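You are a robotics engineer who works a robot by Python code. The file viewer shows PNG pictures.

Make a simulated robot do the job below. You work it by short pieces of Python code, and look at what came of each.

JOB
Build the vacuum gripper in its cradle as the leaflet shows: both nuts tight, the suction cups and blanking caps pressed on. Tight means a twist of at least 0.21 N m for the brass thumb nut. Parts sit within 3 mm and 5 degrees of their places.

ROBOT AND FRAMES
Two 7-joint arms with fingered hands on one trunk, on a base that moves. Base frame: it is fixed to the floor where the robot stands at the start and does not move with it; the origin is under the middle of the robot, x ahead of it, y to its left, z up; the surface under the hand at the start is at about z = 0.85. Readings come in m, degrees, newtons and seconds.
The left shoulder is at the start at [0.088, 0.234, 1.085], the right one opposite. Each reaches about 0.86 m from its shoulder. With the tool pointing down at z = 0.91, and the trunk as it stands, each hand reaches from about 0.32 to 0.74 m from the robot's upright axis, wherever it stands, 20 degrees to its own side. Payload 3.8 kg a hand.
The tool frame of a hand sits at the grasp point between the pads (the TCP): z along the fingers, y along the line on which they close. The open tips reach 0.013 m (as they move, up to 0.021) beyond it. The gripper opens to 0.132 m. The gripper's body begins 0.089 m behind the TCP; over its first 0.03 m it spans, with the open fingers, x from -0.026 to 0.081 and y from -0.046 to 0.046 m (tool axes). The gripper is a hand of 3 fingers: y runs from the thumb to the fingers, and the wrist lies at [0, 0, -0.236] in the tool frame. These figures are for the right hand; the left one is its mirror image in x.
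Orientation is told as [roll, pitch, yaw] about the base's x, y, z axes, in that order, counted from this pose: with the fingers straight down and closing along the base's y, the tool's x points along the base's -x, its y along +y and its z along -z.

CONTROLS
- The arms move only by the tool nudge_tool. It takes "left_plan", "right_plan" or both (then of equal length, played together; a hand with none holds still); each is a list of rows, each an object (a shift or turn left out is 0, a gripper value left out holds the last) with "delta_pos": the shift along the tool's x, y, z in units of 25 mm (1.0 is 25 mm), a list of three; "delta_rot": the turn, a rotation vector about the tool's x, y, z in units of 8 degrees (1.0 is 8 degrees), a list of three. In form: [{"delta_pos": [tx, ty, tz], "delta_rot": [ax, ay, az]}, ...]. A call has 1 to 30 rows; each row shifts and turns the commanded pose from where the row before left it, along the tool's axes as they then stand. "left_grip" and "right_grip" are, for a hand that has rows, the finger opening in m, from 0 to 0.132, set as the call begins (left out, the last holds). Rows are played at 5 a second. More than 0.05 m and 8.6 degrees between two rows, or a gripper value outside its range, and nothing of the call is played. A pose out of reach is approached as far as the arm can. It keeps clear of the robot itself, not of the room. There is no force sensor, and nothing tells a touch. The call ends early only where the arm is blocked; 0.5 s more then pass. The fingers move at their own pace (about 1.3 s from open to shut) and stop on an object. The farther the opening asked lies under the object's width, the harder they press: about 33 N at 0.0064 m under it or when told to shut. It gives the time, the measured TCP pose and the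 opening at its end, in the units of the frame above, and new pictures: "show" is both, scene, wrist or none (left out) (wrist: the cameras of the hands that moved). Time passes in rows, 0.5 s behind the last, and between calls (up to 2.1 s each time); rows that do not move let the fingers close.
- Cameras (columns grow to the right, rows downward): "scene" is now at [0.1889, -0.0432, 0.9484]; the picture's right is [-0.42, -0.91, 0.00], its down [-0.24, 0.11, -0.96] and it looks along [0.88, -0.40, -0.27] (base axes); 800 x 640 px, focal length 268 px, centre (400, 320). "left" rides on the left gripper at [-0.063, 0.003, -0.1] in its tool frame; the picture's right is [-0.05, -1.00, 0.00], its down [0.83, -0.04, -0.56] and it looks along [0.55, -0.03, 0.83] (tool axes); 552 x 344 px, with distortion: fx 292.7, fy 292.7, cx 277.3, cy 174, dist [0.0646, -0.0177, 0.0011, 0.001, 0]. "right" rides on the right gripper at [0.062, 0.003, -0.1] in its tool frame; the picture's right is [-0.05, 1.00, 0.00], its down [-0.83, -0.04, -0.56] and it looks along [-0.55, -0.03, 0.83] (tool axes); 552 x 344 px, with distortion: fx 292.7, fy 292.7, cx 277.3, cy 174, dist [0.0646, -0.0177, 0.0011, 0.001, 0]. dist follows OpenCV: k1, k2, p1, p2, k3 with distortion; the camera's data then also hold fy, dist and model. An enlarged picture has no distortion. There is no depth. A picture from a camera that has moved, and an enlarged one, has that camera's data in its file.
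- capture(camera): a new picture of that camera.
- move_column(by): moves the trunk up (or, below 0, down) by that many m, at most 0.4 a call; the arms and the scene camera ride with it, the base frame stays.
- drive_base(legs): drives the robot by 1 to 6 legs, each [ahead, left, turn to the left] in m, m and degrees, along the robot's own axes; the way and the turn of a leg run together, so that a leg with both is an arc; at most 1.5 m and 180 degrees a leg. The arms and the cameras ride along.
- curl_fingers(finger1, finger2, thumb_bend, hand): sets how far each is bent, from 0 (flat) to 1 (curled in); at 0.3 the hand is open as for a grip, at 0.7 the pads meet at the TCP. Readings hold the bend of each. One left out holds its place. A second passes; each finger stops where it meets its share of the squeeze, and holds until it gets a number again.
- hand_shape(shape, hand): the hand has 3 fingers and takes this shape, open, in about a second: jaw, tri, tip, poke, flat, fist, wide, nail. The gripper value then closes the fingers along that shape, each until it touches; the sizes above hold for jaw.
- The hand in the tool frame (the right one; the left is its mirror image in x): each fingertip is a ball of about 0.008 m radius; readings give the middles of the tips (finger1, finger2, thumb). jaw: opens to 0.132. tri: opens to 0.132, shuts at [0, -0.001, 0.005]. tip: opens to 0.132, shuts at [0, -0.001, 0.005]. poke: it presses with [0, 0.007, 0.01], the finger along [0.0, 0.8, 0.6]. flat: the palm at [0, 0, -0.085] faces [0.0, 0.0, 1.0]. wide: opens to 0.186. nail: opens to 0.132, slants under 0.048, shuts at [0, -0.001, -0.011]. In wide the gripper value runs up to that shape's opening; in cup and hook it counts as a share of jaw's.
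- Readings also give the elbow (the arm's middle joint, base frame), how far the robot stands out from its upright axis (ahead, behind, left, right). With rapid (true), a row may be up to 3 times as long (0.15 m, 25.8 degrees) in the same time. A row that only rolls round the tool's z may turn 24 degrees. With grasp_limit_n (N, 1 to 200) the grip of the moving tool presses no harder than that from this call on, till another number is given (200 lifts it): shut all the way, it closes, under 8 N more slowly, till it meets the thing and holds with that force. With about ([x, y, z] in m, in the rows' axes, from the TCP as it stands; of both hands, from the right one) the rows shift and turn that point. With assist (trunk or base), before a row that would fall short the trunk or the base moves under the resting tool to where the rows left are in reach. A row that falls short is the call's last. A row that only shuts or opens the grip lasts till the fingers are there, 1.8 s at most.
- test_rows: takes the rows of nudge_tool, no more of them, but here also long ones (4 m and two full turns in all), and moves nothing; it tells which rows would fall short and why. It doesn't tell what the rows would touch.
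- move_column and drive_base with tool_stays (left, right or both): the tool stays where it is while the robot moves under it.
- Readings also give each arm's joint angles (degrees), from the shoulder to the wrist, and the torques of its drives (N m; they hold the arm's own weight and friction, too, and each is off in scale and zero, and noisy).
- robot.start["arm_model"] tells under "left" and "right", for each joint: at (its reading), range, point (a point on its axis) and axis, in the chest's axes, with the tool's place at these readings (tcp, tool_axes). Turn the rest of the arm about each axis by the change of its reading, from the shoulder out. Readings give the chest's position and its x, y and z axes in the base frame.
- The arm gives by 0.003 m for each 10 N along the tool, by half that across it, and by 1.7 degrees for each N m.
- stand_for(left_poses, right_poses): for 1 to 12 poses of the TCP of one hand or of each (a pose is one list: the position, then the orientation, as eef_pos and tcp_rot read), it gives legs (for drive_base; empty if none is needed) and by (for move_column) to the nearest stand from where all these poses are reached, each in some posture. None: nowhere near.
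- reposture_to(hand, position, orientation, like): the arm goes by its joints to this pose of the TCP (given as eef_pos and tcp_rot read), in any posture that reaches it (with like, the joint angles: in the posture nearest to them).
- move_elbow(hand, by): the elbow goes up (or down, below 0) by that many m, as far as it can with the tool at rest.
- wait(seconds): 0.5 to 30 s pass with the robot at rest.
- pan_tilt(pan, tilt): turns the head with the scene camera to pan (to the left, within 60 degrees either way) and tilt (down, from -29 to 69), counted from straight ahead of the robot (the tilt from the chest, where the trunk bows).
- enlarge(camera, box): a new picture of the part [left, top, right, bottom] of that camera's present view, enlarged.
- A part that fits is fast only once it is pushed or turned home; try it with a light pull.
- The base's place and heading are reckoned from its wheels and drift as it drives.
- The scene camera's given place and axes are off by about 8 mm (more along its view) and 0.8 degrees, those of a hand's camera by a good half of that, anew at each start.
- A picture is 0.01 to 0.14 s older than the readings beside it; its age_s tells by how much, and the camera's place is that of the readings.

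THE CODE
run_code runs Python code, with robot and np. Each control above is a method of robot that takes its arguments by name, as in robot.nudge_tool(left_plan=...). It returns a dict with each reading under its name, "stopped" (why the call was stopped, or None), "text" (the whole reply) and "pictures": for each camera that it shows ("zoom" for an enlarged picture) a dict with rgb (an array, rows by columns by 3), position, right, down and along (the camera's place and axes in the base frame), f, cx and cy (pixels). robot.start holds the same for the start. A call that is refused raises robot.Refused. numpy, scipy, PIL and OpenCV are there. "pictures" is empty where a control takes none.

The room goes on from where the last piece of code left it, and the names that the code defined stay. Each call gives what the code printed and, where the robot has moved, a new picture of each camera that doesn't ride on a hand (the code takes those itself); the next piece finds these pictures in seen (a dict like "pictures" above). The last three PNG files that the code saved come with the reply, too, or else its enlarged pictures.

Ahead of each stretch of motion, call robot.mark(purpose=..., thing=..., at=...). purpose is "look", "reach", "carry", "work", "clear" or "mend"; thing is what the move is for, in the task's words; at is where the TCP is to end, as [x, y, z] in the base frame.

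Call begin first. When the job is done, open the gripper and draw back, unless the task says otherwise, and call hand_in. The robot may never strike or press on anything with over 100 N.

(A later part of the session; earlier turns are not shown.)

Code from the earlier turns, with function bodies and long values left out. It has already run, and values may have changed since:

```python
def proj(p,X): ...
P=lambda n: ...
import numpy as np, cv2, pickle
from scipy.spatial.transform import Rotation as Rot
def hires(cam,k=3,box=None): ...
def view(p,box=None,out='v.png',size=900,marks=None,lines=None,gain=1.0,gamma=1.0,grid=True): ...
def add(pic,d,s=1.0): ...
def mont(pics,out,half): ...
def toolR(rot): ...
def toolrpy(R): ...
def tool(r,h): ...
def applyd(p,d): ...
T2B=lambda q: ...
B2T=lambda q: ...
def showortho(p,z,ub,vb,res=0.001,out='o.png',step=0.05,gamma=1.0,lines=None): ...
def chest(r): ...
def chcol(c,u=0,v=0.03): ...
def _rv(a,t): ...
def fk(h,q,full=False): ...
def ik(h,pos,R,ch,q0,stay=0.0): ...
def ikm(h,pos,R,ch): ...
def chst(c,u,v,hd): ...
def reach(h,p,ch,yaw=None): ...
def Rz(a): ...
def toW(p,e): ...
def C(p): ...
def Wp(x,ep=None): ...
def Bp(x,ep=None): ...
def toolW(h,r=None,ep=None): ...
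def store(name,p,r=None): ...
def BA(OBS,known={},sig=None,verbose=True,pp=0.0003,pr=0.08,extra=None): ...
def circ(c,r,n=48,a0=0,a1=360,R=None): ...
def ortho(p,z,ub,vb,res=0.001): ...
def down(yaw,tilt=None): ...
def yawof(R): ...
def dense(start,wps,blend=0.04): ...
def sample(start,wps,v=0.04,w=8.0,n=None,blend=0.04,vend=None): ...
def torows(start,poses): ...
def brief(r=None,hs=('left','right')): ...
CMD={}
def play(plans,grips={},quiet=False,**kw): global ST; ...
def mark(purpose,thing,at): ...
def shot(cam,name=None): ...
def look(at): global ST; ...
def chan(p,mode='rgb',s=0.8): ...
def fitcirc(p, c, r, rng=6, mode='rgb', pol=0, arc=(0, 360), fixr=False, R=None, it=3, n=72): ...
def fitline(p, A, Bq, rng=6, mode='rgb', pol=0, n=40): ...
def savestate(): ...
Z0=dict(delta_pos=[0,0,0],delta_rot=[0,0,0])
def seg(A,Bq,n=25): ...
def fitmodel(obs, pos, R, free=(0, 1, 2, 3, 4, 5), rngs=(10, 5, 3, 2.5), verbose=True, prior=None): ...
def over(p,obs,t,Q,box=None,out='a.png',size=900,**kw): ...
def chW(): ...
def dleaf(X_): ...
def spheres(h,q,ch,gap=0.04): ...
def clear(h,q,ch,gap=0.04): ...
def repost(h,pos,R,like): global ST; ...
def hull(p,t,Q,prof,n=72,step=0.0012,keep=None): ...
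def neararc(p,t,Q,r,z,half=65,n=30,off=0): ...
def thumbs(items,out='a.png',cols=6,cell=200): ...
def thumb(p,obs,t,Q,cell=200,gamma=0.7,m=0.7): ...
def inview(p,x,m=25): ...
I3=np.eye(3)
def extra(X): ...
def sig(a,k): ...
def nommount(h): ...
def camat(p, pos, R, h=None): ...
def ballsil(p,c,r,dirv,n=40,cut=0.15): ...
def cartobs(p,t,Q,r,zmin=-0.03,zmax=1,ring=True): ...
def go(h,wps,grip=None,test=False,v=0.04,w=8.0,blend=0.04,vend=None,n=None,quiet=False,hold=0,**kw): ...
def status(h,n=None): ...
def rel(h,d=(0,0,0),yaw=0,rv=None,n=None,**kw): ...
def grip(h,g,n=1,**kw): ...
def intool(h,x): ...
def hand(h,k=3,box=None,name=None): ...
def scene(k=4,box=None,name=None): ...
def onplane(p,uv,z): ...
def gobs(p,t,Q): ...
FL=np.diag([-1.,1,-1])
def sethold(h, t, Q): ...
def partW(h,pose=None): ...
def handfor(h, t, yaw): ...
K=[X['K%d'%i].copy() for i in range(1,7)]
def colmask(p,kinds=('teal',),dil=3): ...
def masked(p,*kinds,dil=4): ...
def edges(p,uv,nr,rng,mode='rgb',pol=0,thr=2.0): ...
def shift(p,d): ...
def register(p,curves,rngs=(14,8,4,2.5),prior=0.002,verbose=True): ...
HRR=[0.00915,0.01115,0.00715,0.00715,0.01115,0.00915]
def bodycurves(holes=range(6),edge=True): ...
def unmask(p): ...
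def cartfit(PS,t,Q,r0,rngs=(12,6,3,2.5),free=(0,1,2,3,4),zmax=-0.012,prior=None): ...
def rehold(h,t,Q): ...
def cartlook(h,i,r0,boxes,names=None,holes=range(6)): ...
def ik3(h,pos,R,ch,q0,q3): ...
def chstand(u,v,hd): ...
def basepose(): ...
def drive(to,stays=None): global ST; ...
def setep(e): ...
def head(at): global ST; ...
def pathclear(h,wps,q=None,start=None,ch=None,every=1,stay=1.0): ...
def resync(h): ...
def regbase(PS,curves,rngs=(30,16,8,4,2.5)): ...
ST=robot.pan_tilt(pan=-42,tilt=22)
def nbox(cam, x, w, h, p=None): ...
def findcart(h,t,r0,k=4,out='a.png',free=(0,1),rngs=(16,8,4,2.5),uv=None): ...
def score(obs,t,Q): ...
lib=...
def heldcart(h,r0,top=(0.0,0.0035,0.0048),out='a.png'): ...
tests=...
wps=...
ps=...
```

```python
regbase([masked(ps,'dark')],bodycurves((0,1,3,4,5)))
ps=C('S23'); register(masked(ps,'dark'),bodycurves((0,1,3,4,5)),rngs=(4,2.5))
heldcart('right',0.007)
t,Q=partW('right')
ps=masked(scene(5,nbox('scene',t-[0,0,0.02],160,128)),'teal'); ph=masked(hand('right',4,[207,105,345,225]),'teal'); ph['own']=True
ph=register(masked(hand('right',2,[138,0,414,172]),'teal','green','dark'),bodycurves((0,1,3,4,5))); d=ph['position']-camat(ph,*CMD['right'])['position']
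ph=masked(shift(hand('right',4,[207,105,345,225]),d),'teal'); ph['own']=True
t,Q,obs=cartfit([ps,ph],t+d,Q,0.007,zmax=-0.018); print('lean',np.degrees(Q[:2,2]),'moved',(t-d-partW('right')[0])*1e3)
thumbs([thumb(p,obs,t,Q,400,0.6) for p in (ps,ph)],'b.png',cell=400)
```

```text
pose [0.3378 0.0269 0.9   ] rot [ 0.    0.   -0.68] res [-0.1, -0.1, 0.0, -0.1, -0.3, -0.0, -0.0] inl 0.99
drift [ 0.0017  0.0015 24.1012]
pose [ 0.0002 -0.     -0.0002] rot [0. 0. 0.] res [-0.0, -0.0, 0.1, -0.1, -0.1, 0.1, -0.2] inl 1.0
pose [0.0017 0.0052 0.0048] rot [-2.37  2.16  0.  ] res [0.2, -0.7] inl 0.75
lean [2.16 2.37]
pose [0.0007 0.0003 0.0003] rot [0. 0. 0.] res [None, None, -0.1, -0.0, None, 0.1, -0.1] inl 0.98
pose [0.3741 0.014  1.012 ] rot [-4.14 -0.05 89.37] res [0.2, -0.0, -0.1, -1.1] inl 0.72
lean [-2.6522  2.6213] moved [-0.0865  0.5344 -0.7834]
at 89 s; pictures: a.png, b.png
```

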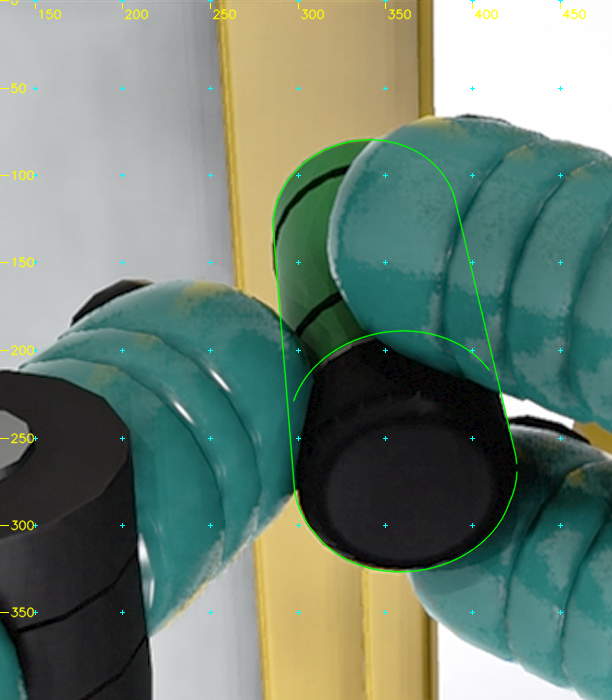

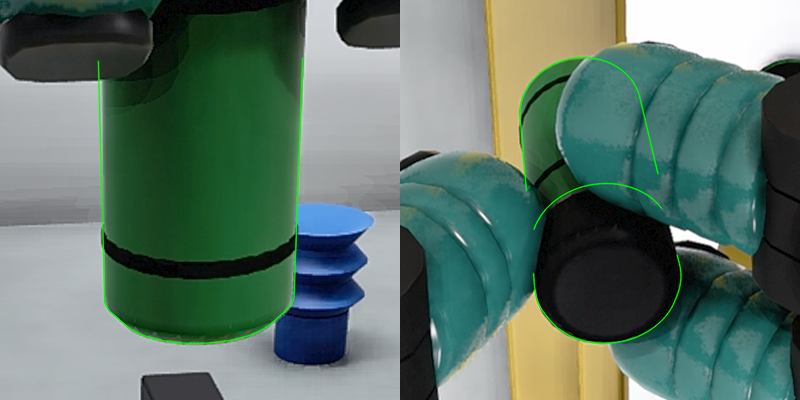

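```python
rehold('right',t-d,Q)
tp,tR=handfor('right',K[3]+[0,0,0.036+0.004],90)
go('right',[(tp+[0,0,0.025],tR,0.015),(tp,tR)],v=0.025)
def cartlook(h,i,r0,cams,holes=range(6),kinds=('teal','green','dark'),out='a.png'):
    PS=[]; t,Q=partW(h)
    for cam in cams:
        if cam=='scene': p=scene(5,nbox('scene',K[i]+[0,0,0.005],160,128))
        elif cam==h: p=hand(cam,4,[207,40,345,250])
        else: p=hand(cam,6,nbox(cam,K[i]+[0,0,0.005],92,100))
        p0=p['position']; p=masked(register(masked(p,*kinds),bodycurves(holes),verbose=False),'teal'); p['own']=cam==h; PS.append(p)
        if cam==h: d=p['position']-p0; print('hand off its aim mm',(d*1e3).round(2))
    t,Q,obs=cartfit(PS,t+d,Q,r0,rngs=(6,3,2.5),prior=[.0005,.0005,.0005,.01,.01,.01],zmax=-0.014)
    bot=t+Q@[0,0,-0.036]; print('bottom-hole mm',((bot-K[i])*1e3).round(2),'lean deg',np.degrees(Q[:2,2]).round(2),'moved in hand',((t-d-partW(h)[0])*1e3).round(2))
    thumbs([thumb(p,obs,t,Q,400,0.6) for p in PS],out,cell=400)
    return t,Q,d
t,Q,d=cartlook('right',3,0.007,['scene','right','left'],holes=(0,1,3,4,5))
```

```text
right cmd [0.3432 0.011  0.9364] yaw 89.9 read-cmd [-0.9 -2.3  1.5] [-0.   0.2  0.1] gap 0.004 rows 6 t 90.5  
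   q [98.5, 29.0, -79.0, 106.3, -85.7, 82.1, 71.5] tq [17.81, 5.6, 8.79, -0.4, -0.03, -0.05, -0.07] elbow [ 0.23 -0.27  1.21] tips [[11.3, 7.6, 4.9], [-11.9, 11.6, 5.2], [-0.1, -9.8, 3.7]]
hand off its aim mm [-0.42 -1.15  0.51]
pose [0.3376 0.0124 0.9413] rot [-0.8   0.01 90.01] res [-0.0, 0.2, 0.6, -0.4, 0.2] inl 0.72
bottom-hole mm [-0.27 -1.06  4.57] lean deg [-0.5   0.51] moved in hand [-0.16  0.42  0.06]
at 90 s; pictures: scene, a.png
```

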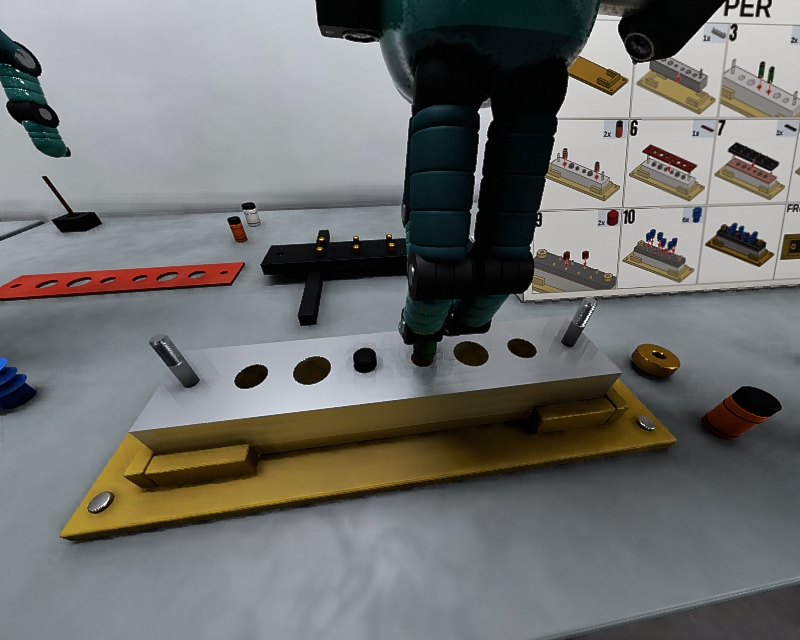

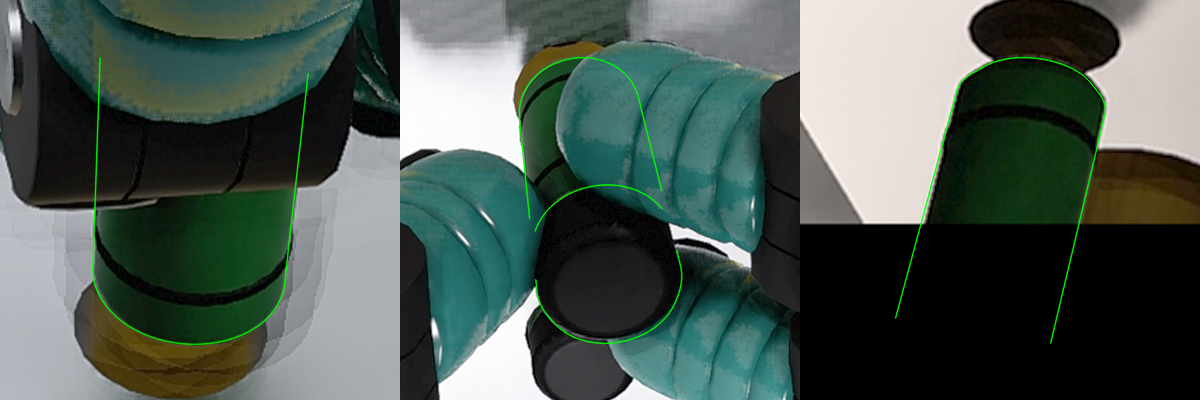

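```python
def insert(h,t,Q,d,i,gain=0.7,depth=0.013,yaw=90):
    bot=t+Q@[0,0,-0.036]; rehold(h,t-d*gain,Q)
    a=handfor(h,K[i]+[0,0,0.036+0.0015],yaw); b=handfor(h,K[i]+[0,0,0.036-depth],yaw)
    st=CMD[h]; poses=[a,(a[0]-[0,0,0.001],a[1])]+[(a[0]+(b[0]-a[0])*s,a[1]) for s in (0.22,0.45,0.75,1.0)]
    play({h:torows(st,poses)},quiet=True); CMD[h]=poses[-1]; status(h)
def peek(h,i,out='a.png'):
    ph=hand(h,4,[207,100,345,215]); ps=scene(5,nbox('scene',K[i]+[0,0,0.01],160,128))
    t,Q=partW(h); r0=HRR[i]-0.00015
    thumbs([view(ps,[150,80,650,580],None,450,gamma=0.7,grid=False),view(ph,[70,0,530,460],None,450,gamma=0.7,grid=False,lines=[proj(ph,t+circ([0,0,-0.0005],r0-0.0004)@Q.T)])],out,cell=450)
insert('right',t,Q,d,3)
peek('right',3)
```

```text
right cmd [0.3435 0.011  0.9191] yaw 89.9 read-cmd [ 0.6 -0.3 -1. ] [-0.   0.1 -0.1] gap 0.004 rows None t 92.0  
   q [96.7, 28.5, -80.2, 105.7, -87.2, 80.7, 70.9] tq [17.84, 4.64, 8.52, -0.14, -0.03, 0.0, 0.02] elbow [ 0.24 -0.27  1.2 ] tips [[11.3, 7.6, 4.9], [-11.9, 11.6, 5.2], [-0.1, -9.8, 3.7]]
at 92 s; pictures: scene, a.png
```

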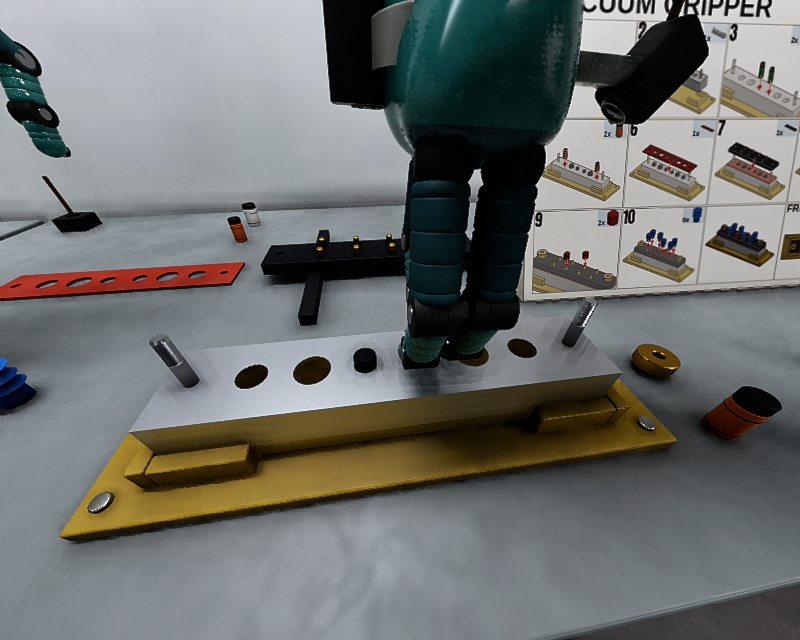

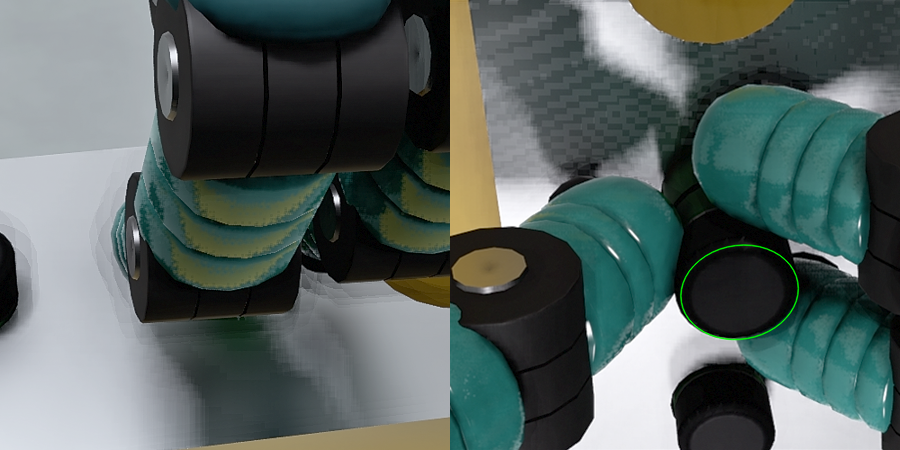

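```python
lib=r'''
def go2(W_,grips={},test=False,v=0.04,w=8.0,**kw):
    n=max(len(sample(CMD[h],wp,v,w)) for h,wp in W_.items()); PO={h:sample(CMD[h],wp,v,w,n=n) for h,wp in W_.items()}
    rows={h:torows(CMD[h],PO[h]) for h in PO}
    if test:
        k=int(np.ceil(n/30)); print(n,robot.test_rows(**{h+'_plan':torows(CMD[h],PO[h][k-1:-1:k]+PO[h][-1:]) for h in PO})['text'].split('\n')[0]); return
    play(rows,grips,quiet=True,**kw)
    for h in PO: CMD[h]=PO[h][-1]; status(h,n)
def capz(i,ps=None):
    r0=HRR[i]-0.00015; p=scene(5,nbox('scene',K[i],160,128)) if ps is None else ps
    p=masked(register(masked(p,'teal','dark'),bodycurves(()),verbose=False,prior=0.0003,rngs=(4,2.5)),'teal')
    t=K[i]+[0,0,0.0087]; obs=[(p,c) for c in hull(p,t,I3,[(r0-0.0015,0),(r0-0.0004,-0.0004),(r0,-0.0015),(r0,-0.03)],keep=lambda A:A[:,2]>-0.006)]
    t,Q=fitmodel(obs,t,I3,free=(2,),verbose=False); print('hole',i+1,'cap top over the body mm',round((t[2]-K[i][2])*1e3,2)); return thumb(p,obs,t,Q,250,m=1.0)
'''
open('lib24.py','w').write(lib); exec(lib)
wR=np.array([0.3275,-0.336,0.8878]); wL=np.array([0.7515,0.239,0.8878])
mark('clear','second green cartridge',CMD['right'][0]+[0,0,0.05])
grip('right',0.042)
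p0,R0=CMD['right']
W_={'right':[(p0+[0,0,0.06],down(90),0.025),([wR[0]+0.002,wR[1],0.98],down(90),0.04),([wR[0]+0.002,wR[1],0.92],down(90))],
    'left':[([wL[0]+0.002,wL[1],0.98],down(90),0.04),([wL[0]+0.002,wL[1],0.92],down(90))]}
go2(W_,test=True)
mark('reach','white cartridges',wR)
go2(W_,{'left':0.042})
thumbs([capz(2),capz(3)],'c.png',cell=250)
wR=findcart('right',wR,0.011,out='a.png'); wL=findcart('left',wL,0.011,out='b.png')
```

```text
right cmd [0.3435 0.011  0.9191] yaw 89.9 read-cmd [ 0.6 -0.4 -0.8] [-0.   0.1 -0.1] gap 0.0405 rows None t 93.3  
   q [96.8, 28.5, -80.2, 105.7, -87.2, 80.7, 70.9] tq [18.28, 4.99, 8.79, -0.4, 0.02, -0.01, -0.03] elbow [ 0.24 -0.27  1.2 ] tips [[12.1, 28.7, 5.2], [-11.6, 29.0, 5.8], [-0.3, -29.6, 4.5]]
14 every row is in reach
right cmd [ 0.3295 -0.336   0.92  ] yaw 90.0 read-cmd [-0.2 -0.1  1.4] [-0.1  0.1  0. ] gap 0.041 rows 14 t 96.5  
   q [83.6, 70.3, -77.0, 100.9, -87.4, 79.9, 23.0] tq [16.98, 7.06, 8.72, -0.39, -0.1, -0.03, -0.03] elbow [ 0.05 -0.42  1.21] tips [[12.1, 28.7, 5.2], [-11.6, 29.0, 5.8], [-0.3, -29.6, 4.5]]
left cmd [0.7535 0.239  0.92  ] yaw 90.0 read-cmd [-0.1 -1.3  0.9] [-0.2 -0.1 -0.2] gap 0.042 rows 14 t 96.5  
   q [86.9, 54.8, -81.7, 38.7, -79.4, 82.7, 26.6] tq [17.03, 6.42, 5.28, -2.08, -0.06, 0.16, 0.12] elbow [0.48 0.35 1.19] tips [[-11.9, 28.7, 4.7], [12.5, 27.9, 4.3], [0.0, -31.1, 4.8]]
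hole 3 cap top over the body mm 8.19
hole 4 cap top over the body mm 8.55
pose [ 0.3275 -0.3356  0.8878] rot [0. 0. 0.] res [1.5, -0.1] inl 0.49
in tool mm [-0.37  1.95 32.2 ]
pose [0.7539 0.2399 0.8878] rot [0. 0. 0.] res [1.2, -0.2] inl 0.55
in tool mm [-0.9  -0.37 32.2 ]
at 97 s; pictures: scene, c.png, a.png, b.png
```

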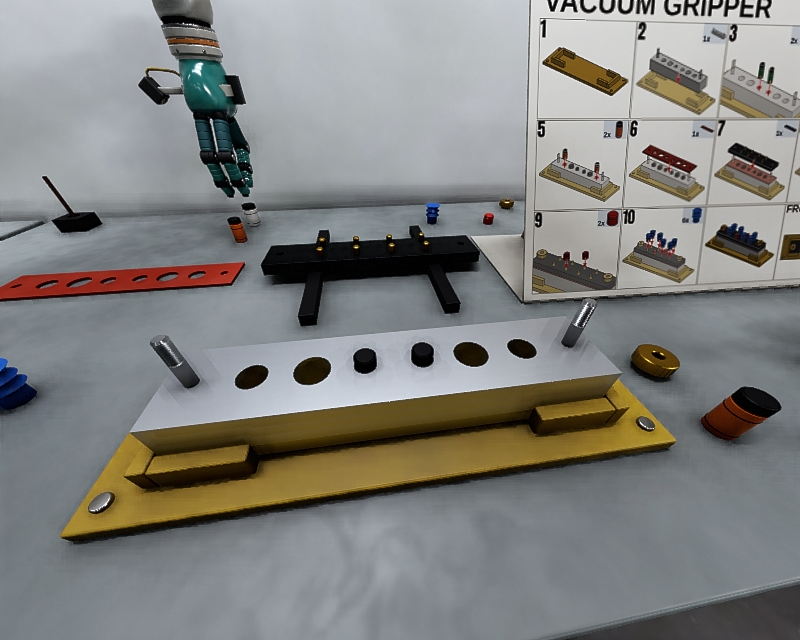

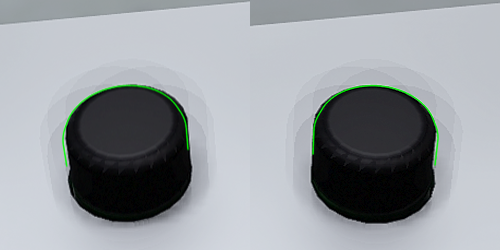

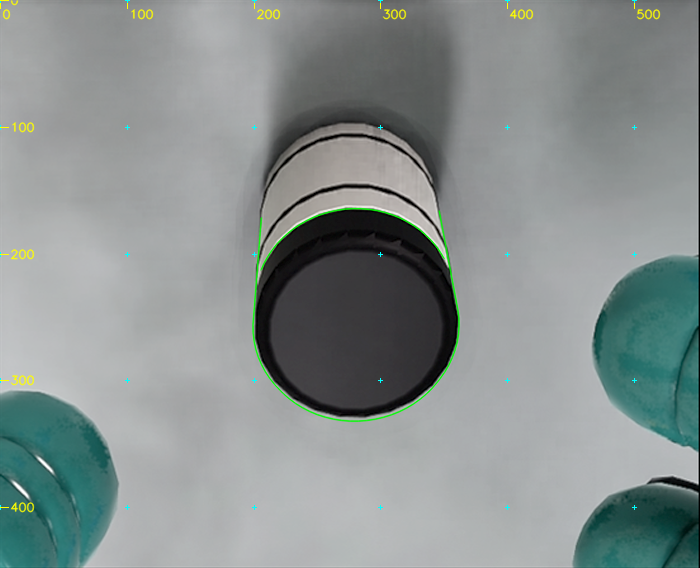

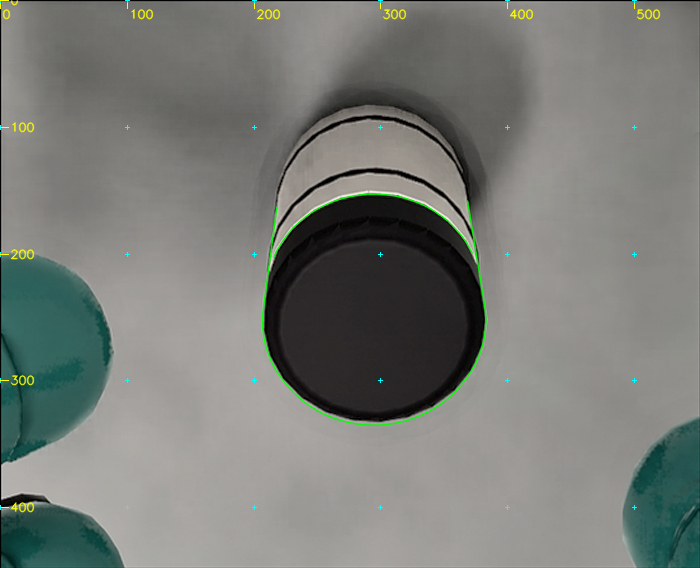

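```python
RW=0.0108
wR=findcart('right',wR,RW,out='a.png'); wL=findcart('left',wL,RW,out='b.png')
def graspat(t,y0,z,yaw=90,x0=0.0): q=np.array(t)-down(yaw)@[x0,y0,0]; return np.array([q[0],q[1],z])
go2({'right':[(graspat(wR,0.0027,0.902),down(90),0),(graspat(wR,0.0027,0.883),down(90))],'left':[(graspat(wL,0.0027,0.902),down(90),0),(graspat(wL,0.0027,0.883),down(90))]},v=0.02)
wR=findcart('right',wR,RW,out='a.png'); wL=findcart('left',wL,RW,out='b.png')
```

```text
pose [ 0.3275 -0.3358  0.8878] rot [0. 0. 0.] res [0.0, -0.1] inl 0.88
in tool mm [-0.16  1.98 32.2 ]
pose [0.7539 0.2401 0.8878] rot [0. 0. 0.] res [-0.5, 0.1] inl 0.81
in tool mm [-1.11 -0.36 32.2 ]
right cmd [ 0.3302 -0.3358  0.883 ] yaw 90.0 read-cmd [ 0.3 -1.7  1.6] [-0.1 -0.   0. ] gap 0.041 rows 5 t 97.8  
   q [81.6, 68.7, -79.8, 100.0, -89.9, 75.7, 23.3] tq [17.02, 7.39, 8.36, -0.3, -0.07, -0.05, 0.0] elbow [ 0.06 -0.42  1.19] tips [[12.1, 28.7, 5.2], [-11.6, 29.0, 5.8], [-0.3, -29.6, 4.5]]
left cmd [0.7566 0.2401 0.883 ] yaw 90.0 read-cmd [ 0.1 -2.1 -0.4] [-0.2  0.  -0.2] gap 0.042 rows 5 t 97.8  
   q [84.0, 51.4, -81.6, 33.5, -79.3, 79.8, 23.9] tq [17.42, 7.37, 4.62, -1.44, -0.13, 0.06, 0.12] elbow [0.48 0.33 1.17] tips [[-11.9, 28.7, 4.7], [12.5, 27.9, 4.3], [0.0, -31.1, 4.8]]
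pose [ 0.3279 -0.3357  0.8878] rot [0. 0. 0.] res [0.2, -0.2] inl 0.77
in tool mm [-0.1   2.37 -4.8 ]
pose [0.7535 0.2398 0.8878] rot [0. 0. 0.] res [-1.1, 0.0] inl 0.54
in tool mm [ 0.34  3.07 -4.8 ]
at 98 s; pictures: scene, a.png, b.png
```

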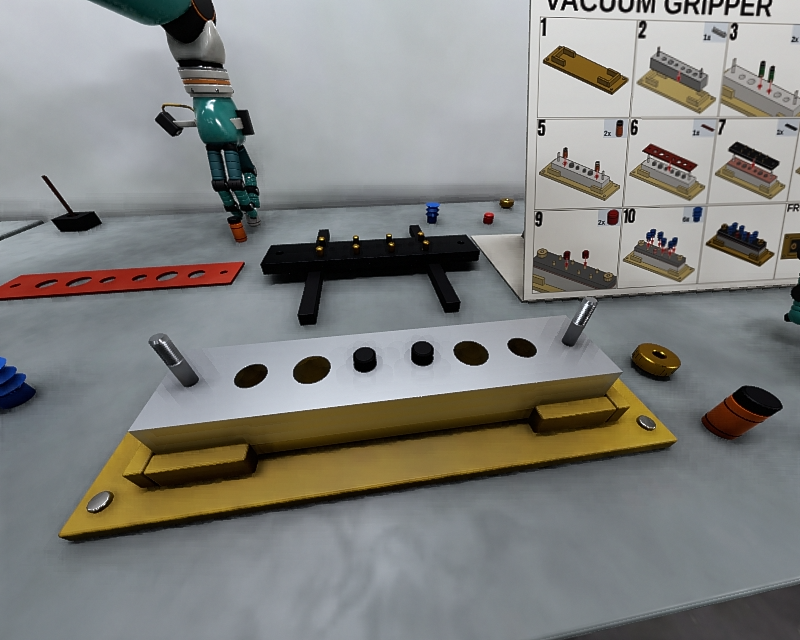

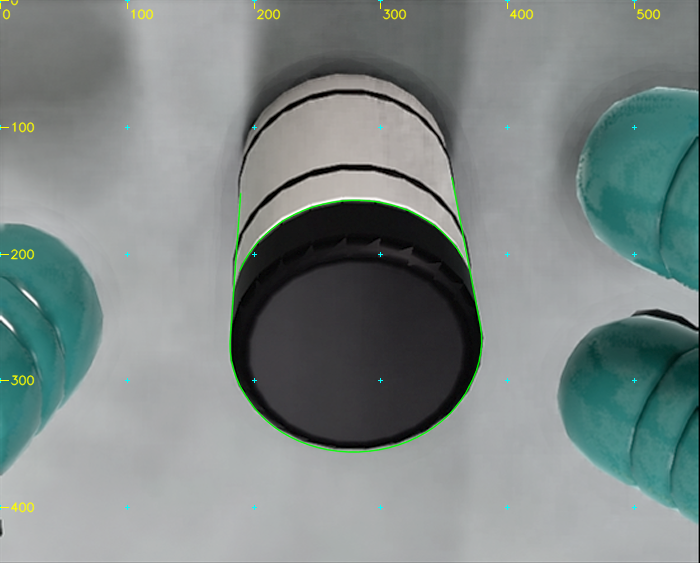

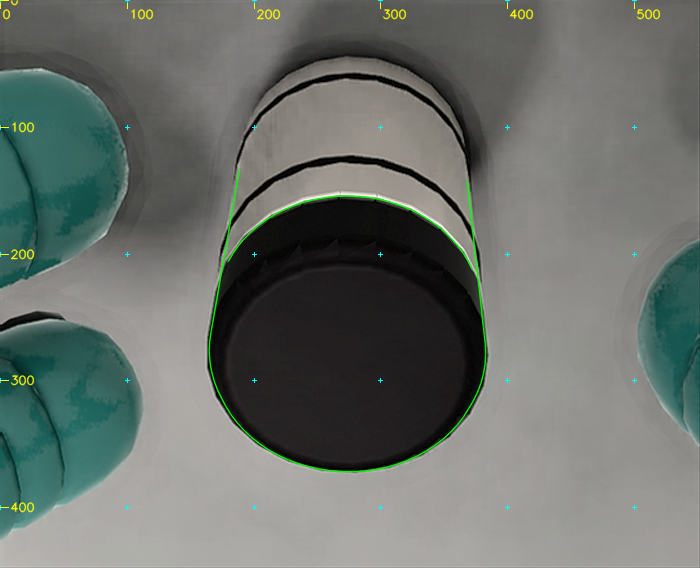

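```python
play({'right':[Z0],'left':[Z0]},{'right':0.0,'left':0.0},quiet=True,grasp_limit_n=6); status('right'); status('left')
heldcart('right',RW,top=(0,0.0025,0.0048),out='a.png'); heldcart('left',0.0109,top=(0,0.003,0.0048),out='b.png')
```

```text
right cmd [ 0.3302 -0.3358  0.883 ] yaw 90.0 read-cmd [ 0.4 -1.3  1.5] [-0.1 -0.   0. ] gap 0.0123 rows None t 99.9  
   q [81.5, 68.7, -79.8, 99.9, -89.9, 75.7, 23.3] tq [16.63, 7.69, 8.21, -0.32, 0.02, 0.04, -0.02] elbow [ 0.06 -0.42  1.19] tips [[11.6, 15.6, 4.8], [-11.8, 16.2, 6.0], [0.2, -15.6, 5.0]]
left cmd [0.7566 0.2401 0.883 ] yaw 90.0 read-cmd [ 0.3 -1.7 -0.2] [-0.2  0.  -0.2] gap 0.0149 rows None t 99.9  
   q [84.0, 51.4, -81.6, 33.6, -79.4, 79.8, 23.9] tq [17.21, 6.67, 4.4, -1.85, -0.11, 0.23, 0.16] elbow [0.48 0.33 1.17] tips [[-12.2, 15.9, 4.7], [12.1, 13.9, 5.8], [0.5, -15.9, 3.9]]
pose [-0.0002  0.0037  0.0048] rot [-0.89  1.01  0.  ] res [0.0, -0.1] inl 0.85
lean [1.01 0.89]
pose [0.0008 0.0022 0.0048] rot [-1.58  2.51 -0.  ] res [0.0, -0.1] inl 0.72
lean [2.51 1.58]
at 100 s; pictures: scene, a.png, b.png
```

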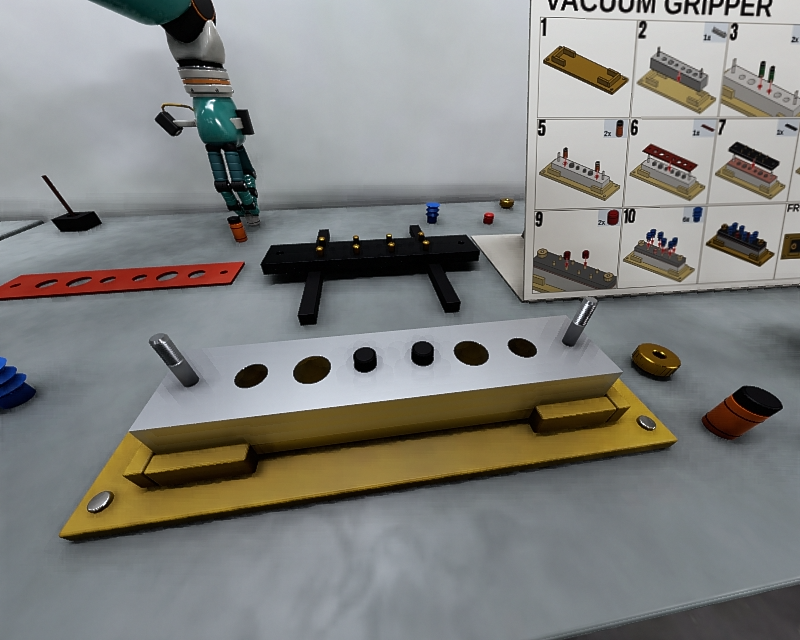

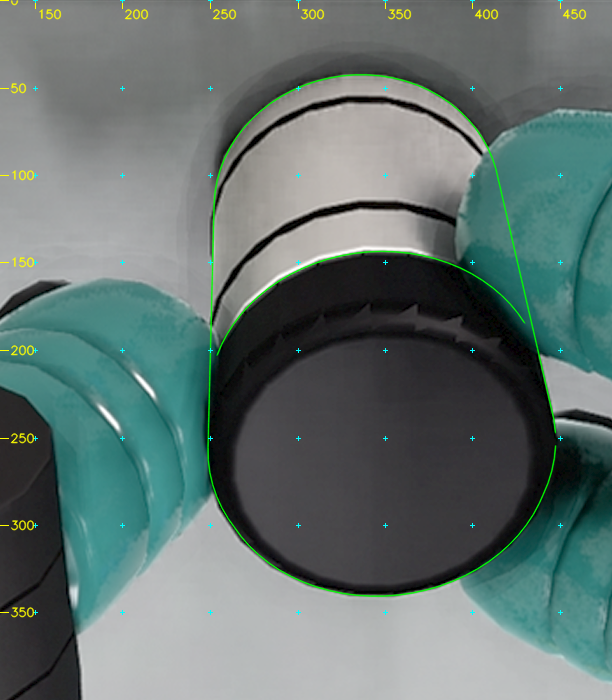

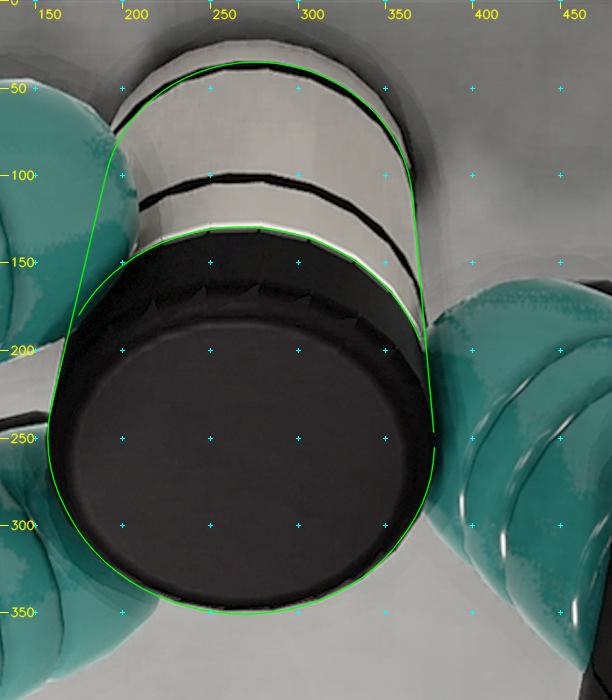

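```python
sethold('left',np.array([0.0008,0.0022,0.0048]),Rot.from_rotvec(np.radians([-1.2,0,0])).as_matrix())
tp,tR=handfor('right',K[4]+[0,0,0.036+0.004],90)
pr,Rr=CMD['right']; pl_,Rl=CMD['left']
W_={'right':[(pr+[0,0,0.105],Rr,0.04),(tp+[0,0,0.052],tR,0.025),(tp,tR)],'left':[(pl_+[0,0,0.09],Rl,0.04),([0.43,0.25,0.99],down(90))]}
go2(W_,test=True)
mark('carry','white cartridges',tp-[0,0,0.017])
go2(W_,v=0.035)
t,Q,d=cartlook('right',4,RW,['scene','right','left'],holes=(0,1,4,5))
```

```text
14 every row is in reach
right cmd [ 0.3417 -0.0186  0.9359] yaw 90.0 read-cmd [-1.6  0.2  0.9] [0.2 0.  0. ] gap 0.0121 rows 16 t 104.0  
   q [98.4, 33.5, -80.1, 110.2, -87.5, 81.7, 71.1] tq [18.64, 5.9, 8.57, -0.47, 0.02, 0.03, -0.05] elbow [ 0.22 -0.29  1.21] tips [[11.6, 15.6, 4.8], [-11.8, 16.2, 6.0], [0.2, -15.6, 5.0]]
left cmd [0.43 0.25 0.99] yaw 90.0 read-cmd [1.2 0.4 0.1] [ 0.   0.  -0.1] gap 0.0146 rows 16 t 104.0  
   q [89.2, 97.5, -76.4, 136.4, -79.0, 79.7, 83.5] tq [7.64, 2.93, 6.71, -2.0, -0.03, 0.21, 0.1] elbow [0.37 0.54 1.27] tips [[-12.2, 15.9, 4.7], [12.1, 12.4, 5.1], [0.5, -15.9, 3.9]]
hand off its aim mm [-1.83 -0.28 -0.  ]
pose [ 0.3361 -0.0178  0.9386] rot [-1.61  0.43 90.  ] res [-0.5, -0.1, -1.3, 0.1, -0.5] inl 0.7
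bottom-hole mm [-1.53  0.24  1.94] lean deg [-0.75  1.3 ] moved in hand [-0.17  1.33 -2.07]
at 104 s; pictures: scene, a.png
```

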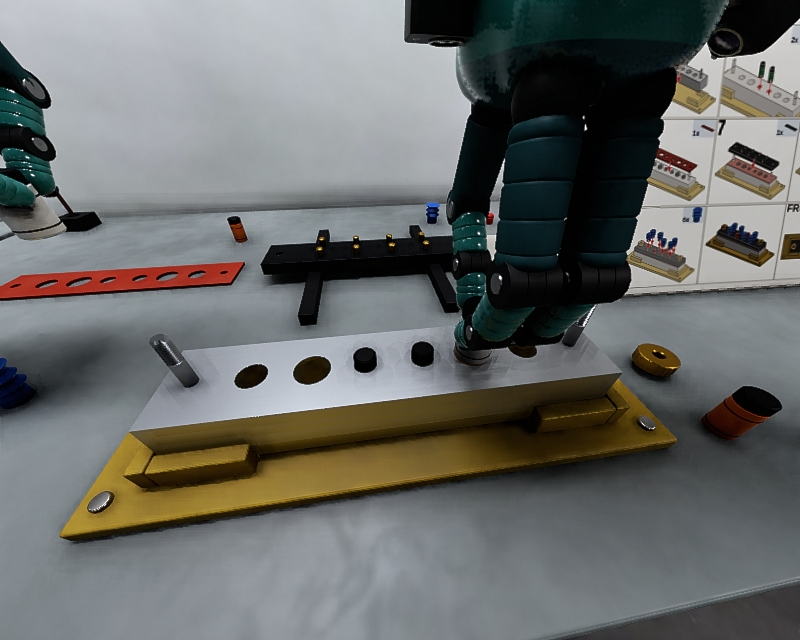

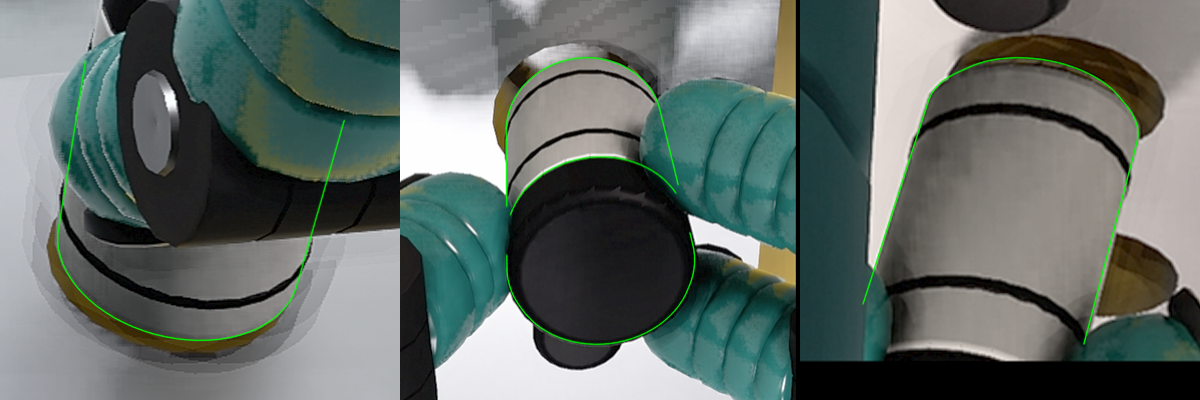

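```python
def handoff(h,holes=range(6),kinds=('teal','green','dark'),curves=None,k=3,box=(184,0,368,330)):
    p=hand(h,k,list(box)); q=register(masked(p,*kinds),curves or bodycurves(holes),verbose=True); return q['position']-p['position'],q
rehold('right',t-d,Q)
rel('right',(1.4,-0.2,0),n=1)
d,q=handoff('right',(0,1,4,5)); t,Q=partW('right'); t=t+d; print('bottom-hole',(t+Q@[0,0,-0.036]-K[4])*1e3)
t,Q,d=cartlook('right',4,RW,['scene','right','left'],holes=(0,1,4,5))
```

```text
right cmd [ 0.3431 -0.0188  0.9359] yaw 90.0 read-cmd [-1.5 -0.6  0.8] [ 0.1  0.  -0.1] gap 0.0121 rows 1 t 104.5  
   q [98.4, 33.4, -80.1, 109.7, -87.5, 81.7, 70.8] tq [18.3, 4.25, 8.84, -0.44, 0.02, 0.07, -0.01] elbow [ 0.22 -0.29  1.21] tips [[11.6, 15.6, 4.8], [-11.8, 16.2, 6.0], [0.2, -15.6, 5.0]]
pose [ 0.0011  0.0005 -0.0003] rot [0. 0. 0.] res [-0.2, -0.2, 0.3, 0.7, 0.3, -0.3] inl 0.9
bottom-hole [ 0.5612 -0.1573  2.2203]
hand off its aim mm [-1.18 -0.48  0.05]
pose [ 0.3381 -0.0182  0.9386] rot [-1.64  0.37 90.  ] res [-0.5, -0.2, -1.6, 0.2, -0.3] inl 0.67
bottom-hole mm [ 0.52 -0.12  1.95] lean deg [-0.81  1.28] moved in hand [-0.03  0.03 -0.05]
at 105 s; pictures: scene, a.png
```

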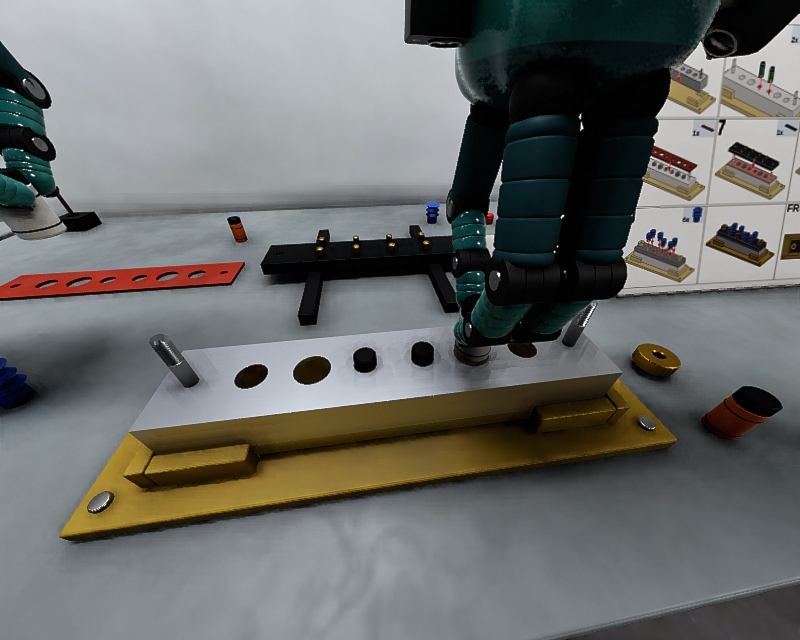

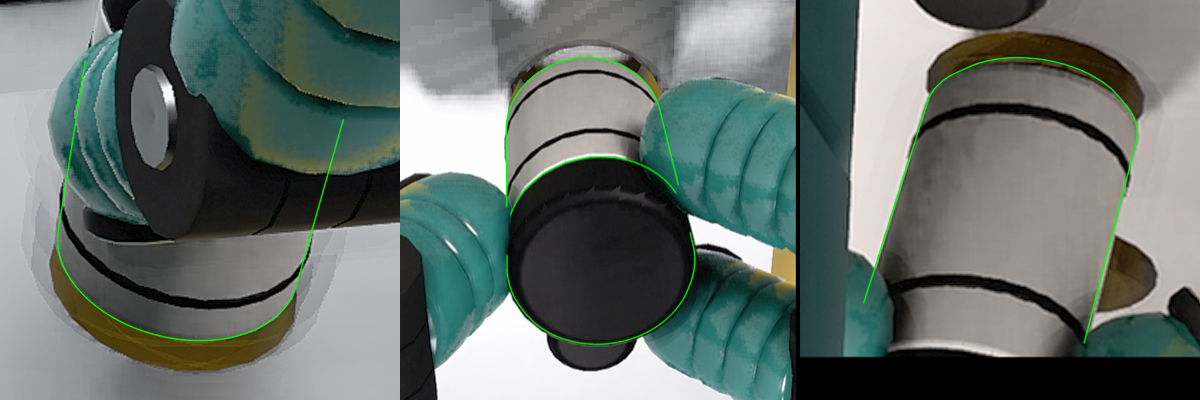

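```python
bot=t+Q@[0,0,-0.036]; a=Q[:,2]; ax=np.cross(a,[0,0,1]); Q2=Rot.from_rotvec(ax*0.4).as_matrix()@Q; t2=bot+Q2@[0,0,0.036]+[0,0,0.0006]
insert('right',t2,Q2,d,4,gain=0.35)
peek('right',4)
```

```text
right cmd [ 0.3424 -0.0193  0.9203] yaw 90.0 read-cmd [-0.9 -1.5  0.3] [-0.1  0.  -0.1] gap 0.012 rows None t 106.2  
   q [96.7, 33.1, -81.0, 109.3, -88.8, 80.5, 70.2] tq [18.59, 5.12, 8.52, -0.17, -0.01, 0.02, -0.03] elbow [ 0.22 -0.3   1.2 ] tips [[11.7, 15.5, 4.9], [-12.8, 14.6, 6.1], [-0.3, -15.3, 4.8]]
at 106 s; pictures: scene, a.png
```

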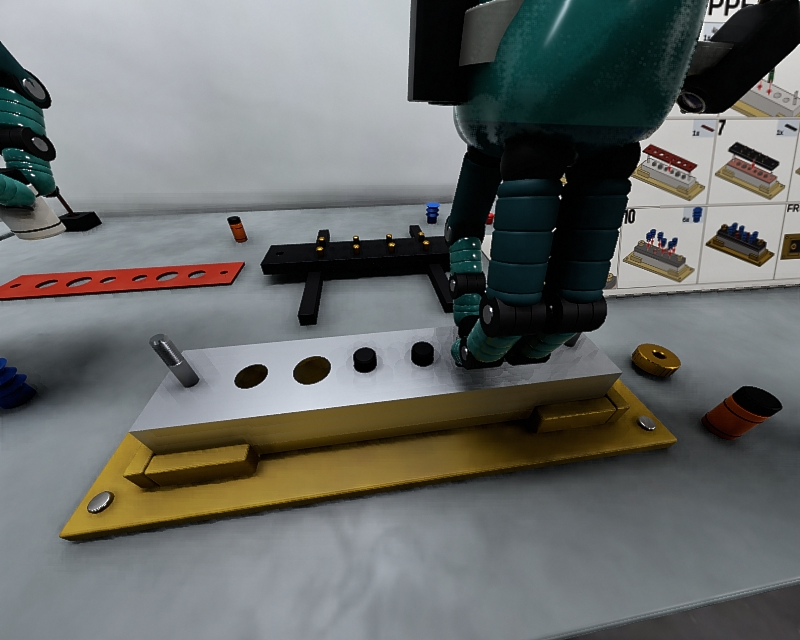

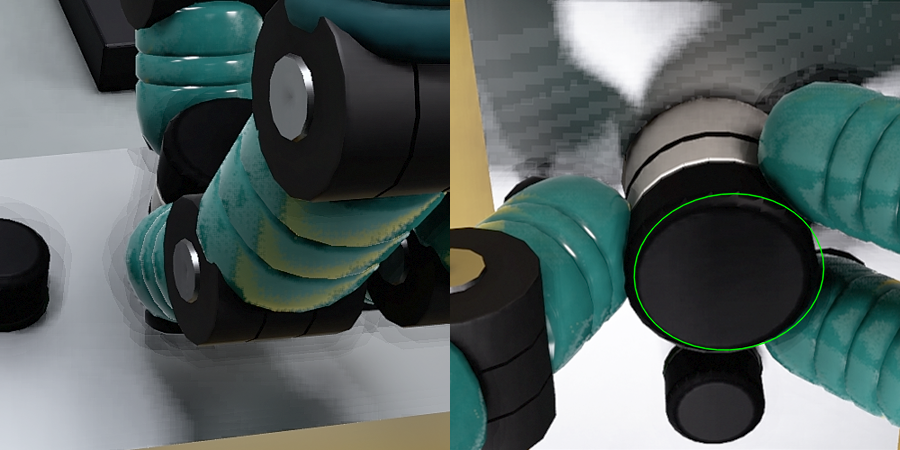

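```python
mark('clear','white cartridge',CMD['right'][0]+[0,0,0.05])
grip('right',0.04)
oR=np.array([0.29,-0.1878,0.8878]); oL=np.array([0.677,0.2398,0.8878])
tp,tR=handfor('left',K[1]+[0,0,0.036+0.005],90)
pr,Rr=CMD['right']
W_={'right':[(pr+[0,0,0.06],down(90),0.025),(graspat(oR,0.003,0.98),down(90),0.03),(graspat(oR,0.003,0.94),down(90))],'left':[(tp+[0,0,0.045],tR,0.02),(tp,tR)]}
go2(W_,test=True)
mark('carry','second white cartridge',tp-[0,0,0.017])
go2(W_,v=0.035)
thumbs([capz(4)],'c.png',cell=250)
t,Q,d=cartlook('left',1,0.011,['scene','left'],holes=(0,1,5))
```

```text
right cmd [ 0.3424 -0.0193  0.9203] yaw 90.0 read-cmd [-0.8 -1.6  0.6] [-0.1  0.  -0.1] gap 0.0404 rows None t 107.3  
   q [96.8, 33.1, -81.0, 109.3, -88.8, 80.6, 70.2] tq [18.15, 5.21, 8.42, -0.17, -0.01, -0.01, -0.05] elbow [ 0.22 -0.3   1.2 ] tips [[11.7, 27.0, 5.7], [-11.7, 28.0, 4.5], [0.3, -28.8, 4.3]]
10 every row is in reach
right cmd [ 0.293  -0.1878  0.94  ] yaw 90.0 read-cmd [ 0.7 -0.6  0.1] [-0.3  0.  -0.1] gap 0.0398 rows 10 t 109.7  
   q [90.4, 63.2, -78.6, 122.5, -88.6, 81.2, 53.1] tq [15.85, 4.74, 8.32, -0.73, -0.06, 0.01, -0.05] elbow [ 0.09 -0.41  1.22] tips [[11.2, 27.7, 4.6], [-11.7, 28.0, 4.5], [0.3, -28.8, 4.3]]
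left cmd [0.3403 0.0803 0.9368] yaw 90.0 read-cmd [-0.3 -1.4  1. ] [-0.1 -0.1 -0.2] gap 0.0148 rows 10 t 109.7  
   q [95.7, 56.8, -83.1, 133.3, -89.1, 77.6, 121.5] tq [12.0, 3.9, 6.78, -0.17, -0.08, 0.11, 0.12] elbow [0.47 0.34 1.23] tips [[-12.1, 15.0, 4.5], [12.1, 12.4, 5.1], [0.5, -15.9, 3.9]]
hole 5 cap top over the body mm 8.58
hand off its aim mm [-0.71 -0.54 -0.05]
pose [0.338  0.0799 0.9413] rot [ 1.84 -0.99 89.99] res [0.0, 0.0, 0.4, -0.2] inl 0.78
bottom-hole mm [-0.57 -0.1   4.67] lean deg [ 0.54 -1.8 ] moved in hand [ 0.48 -0.69 -0.3 ]
at 110 s; pictures: scene, c.png, a.png
```

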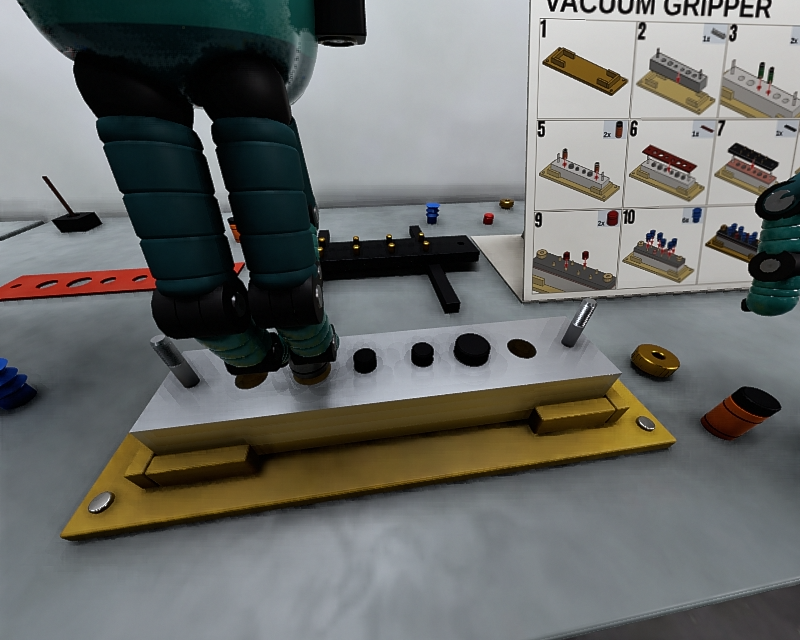

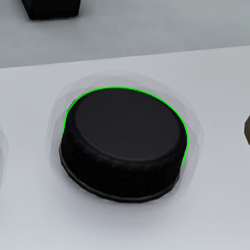

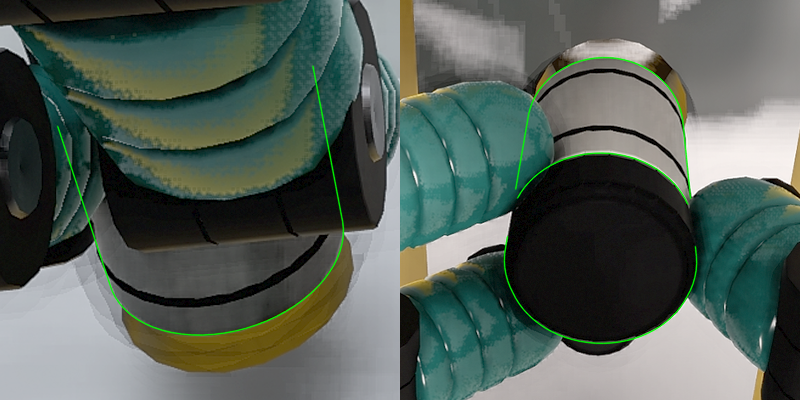

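```python
oR=findcart('right',oR,0.009,out='b.png')
p=masked(hand('right',5,nbox('right',oR-[0,0,0.018],110,90)),'teal'); p['own']=True
tt,QQ,obs=cartfit([p],oR,I3,0.009,rngs=(6,3,2.5),free=(0,1,3,4),zmax=1); print('standing lean',np.degrees(QQ[:2,2])); over(p,obs,tt,QQ,None,'c.png',600,gamma=0.7)
bot=t+Q@[0,0,-0.036]; a=Q[:,2]; ax=np.cross(a,[0,0,1]); Q2=Rot.from_rotvec(ax*0.4).as_matrix()@Q; t2=bot+Q2@[0,0,0.036]
insert('left',t2,Q2,d,1,gain=0.55)
peek('left',1)
```

```text
pose [ 0.2898 -0.1872  0.8878] rot [0. 0. 0.] res [1.0, -0.2] inl 0.6
in tool mm [-0.65  3.23 52.2 ]
pose [ 0.2898 -0.1873  0.8878] rot [ 1.66  0.11 -0.  ] res [0.6, -0.4] inl 0.74
standing lean [ 0.1124 -1.6581]
left cmd [0.3403 0.0807 0.9192] yaw 90.0 read-cmd [ 0.3 -0.4  0.3] [ 0.1  0.3 -0.2] gap 0.0149 rows None t 111.2  
   q [93.2, 56.9, -84.4, 133.6, -92.8, 76.0, 121.6] tq [12.23, 4.16, 6.37, -0.14, -0.19, 0.32, 0.2] elbow [0.47 0.35 1.22] tips [[-12.1, 15.0, 4.5], [12.1, 12.4, 5.1], [0.5, -15.9, 3.9]]
at 111 s; pictures: scene, b.png, c.png, a.png
```

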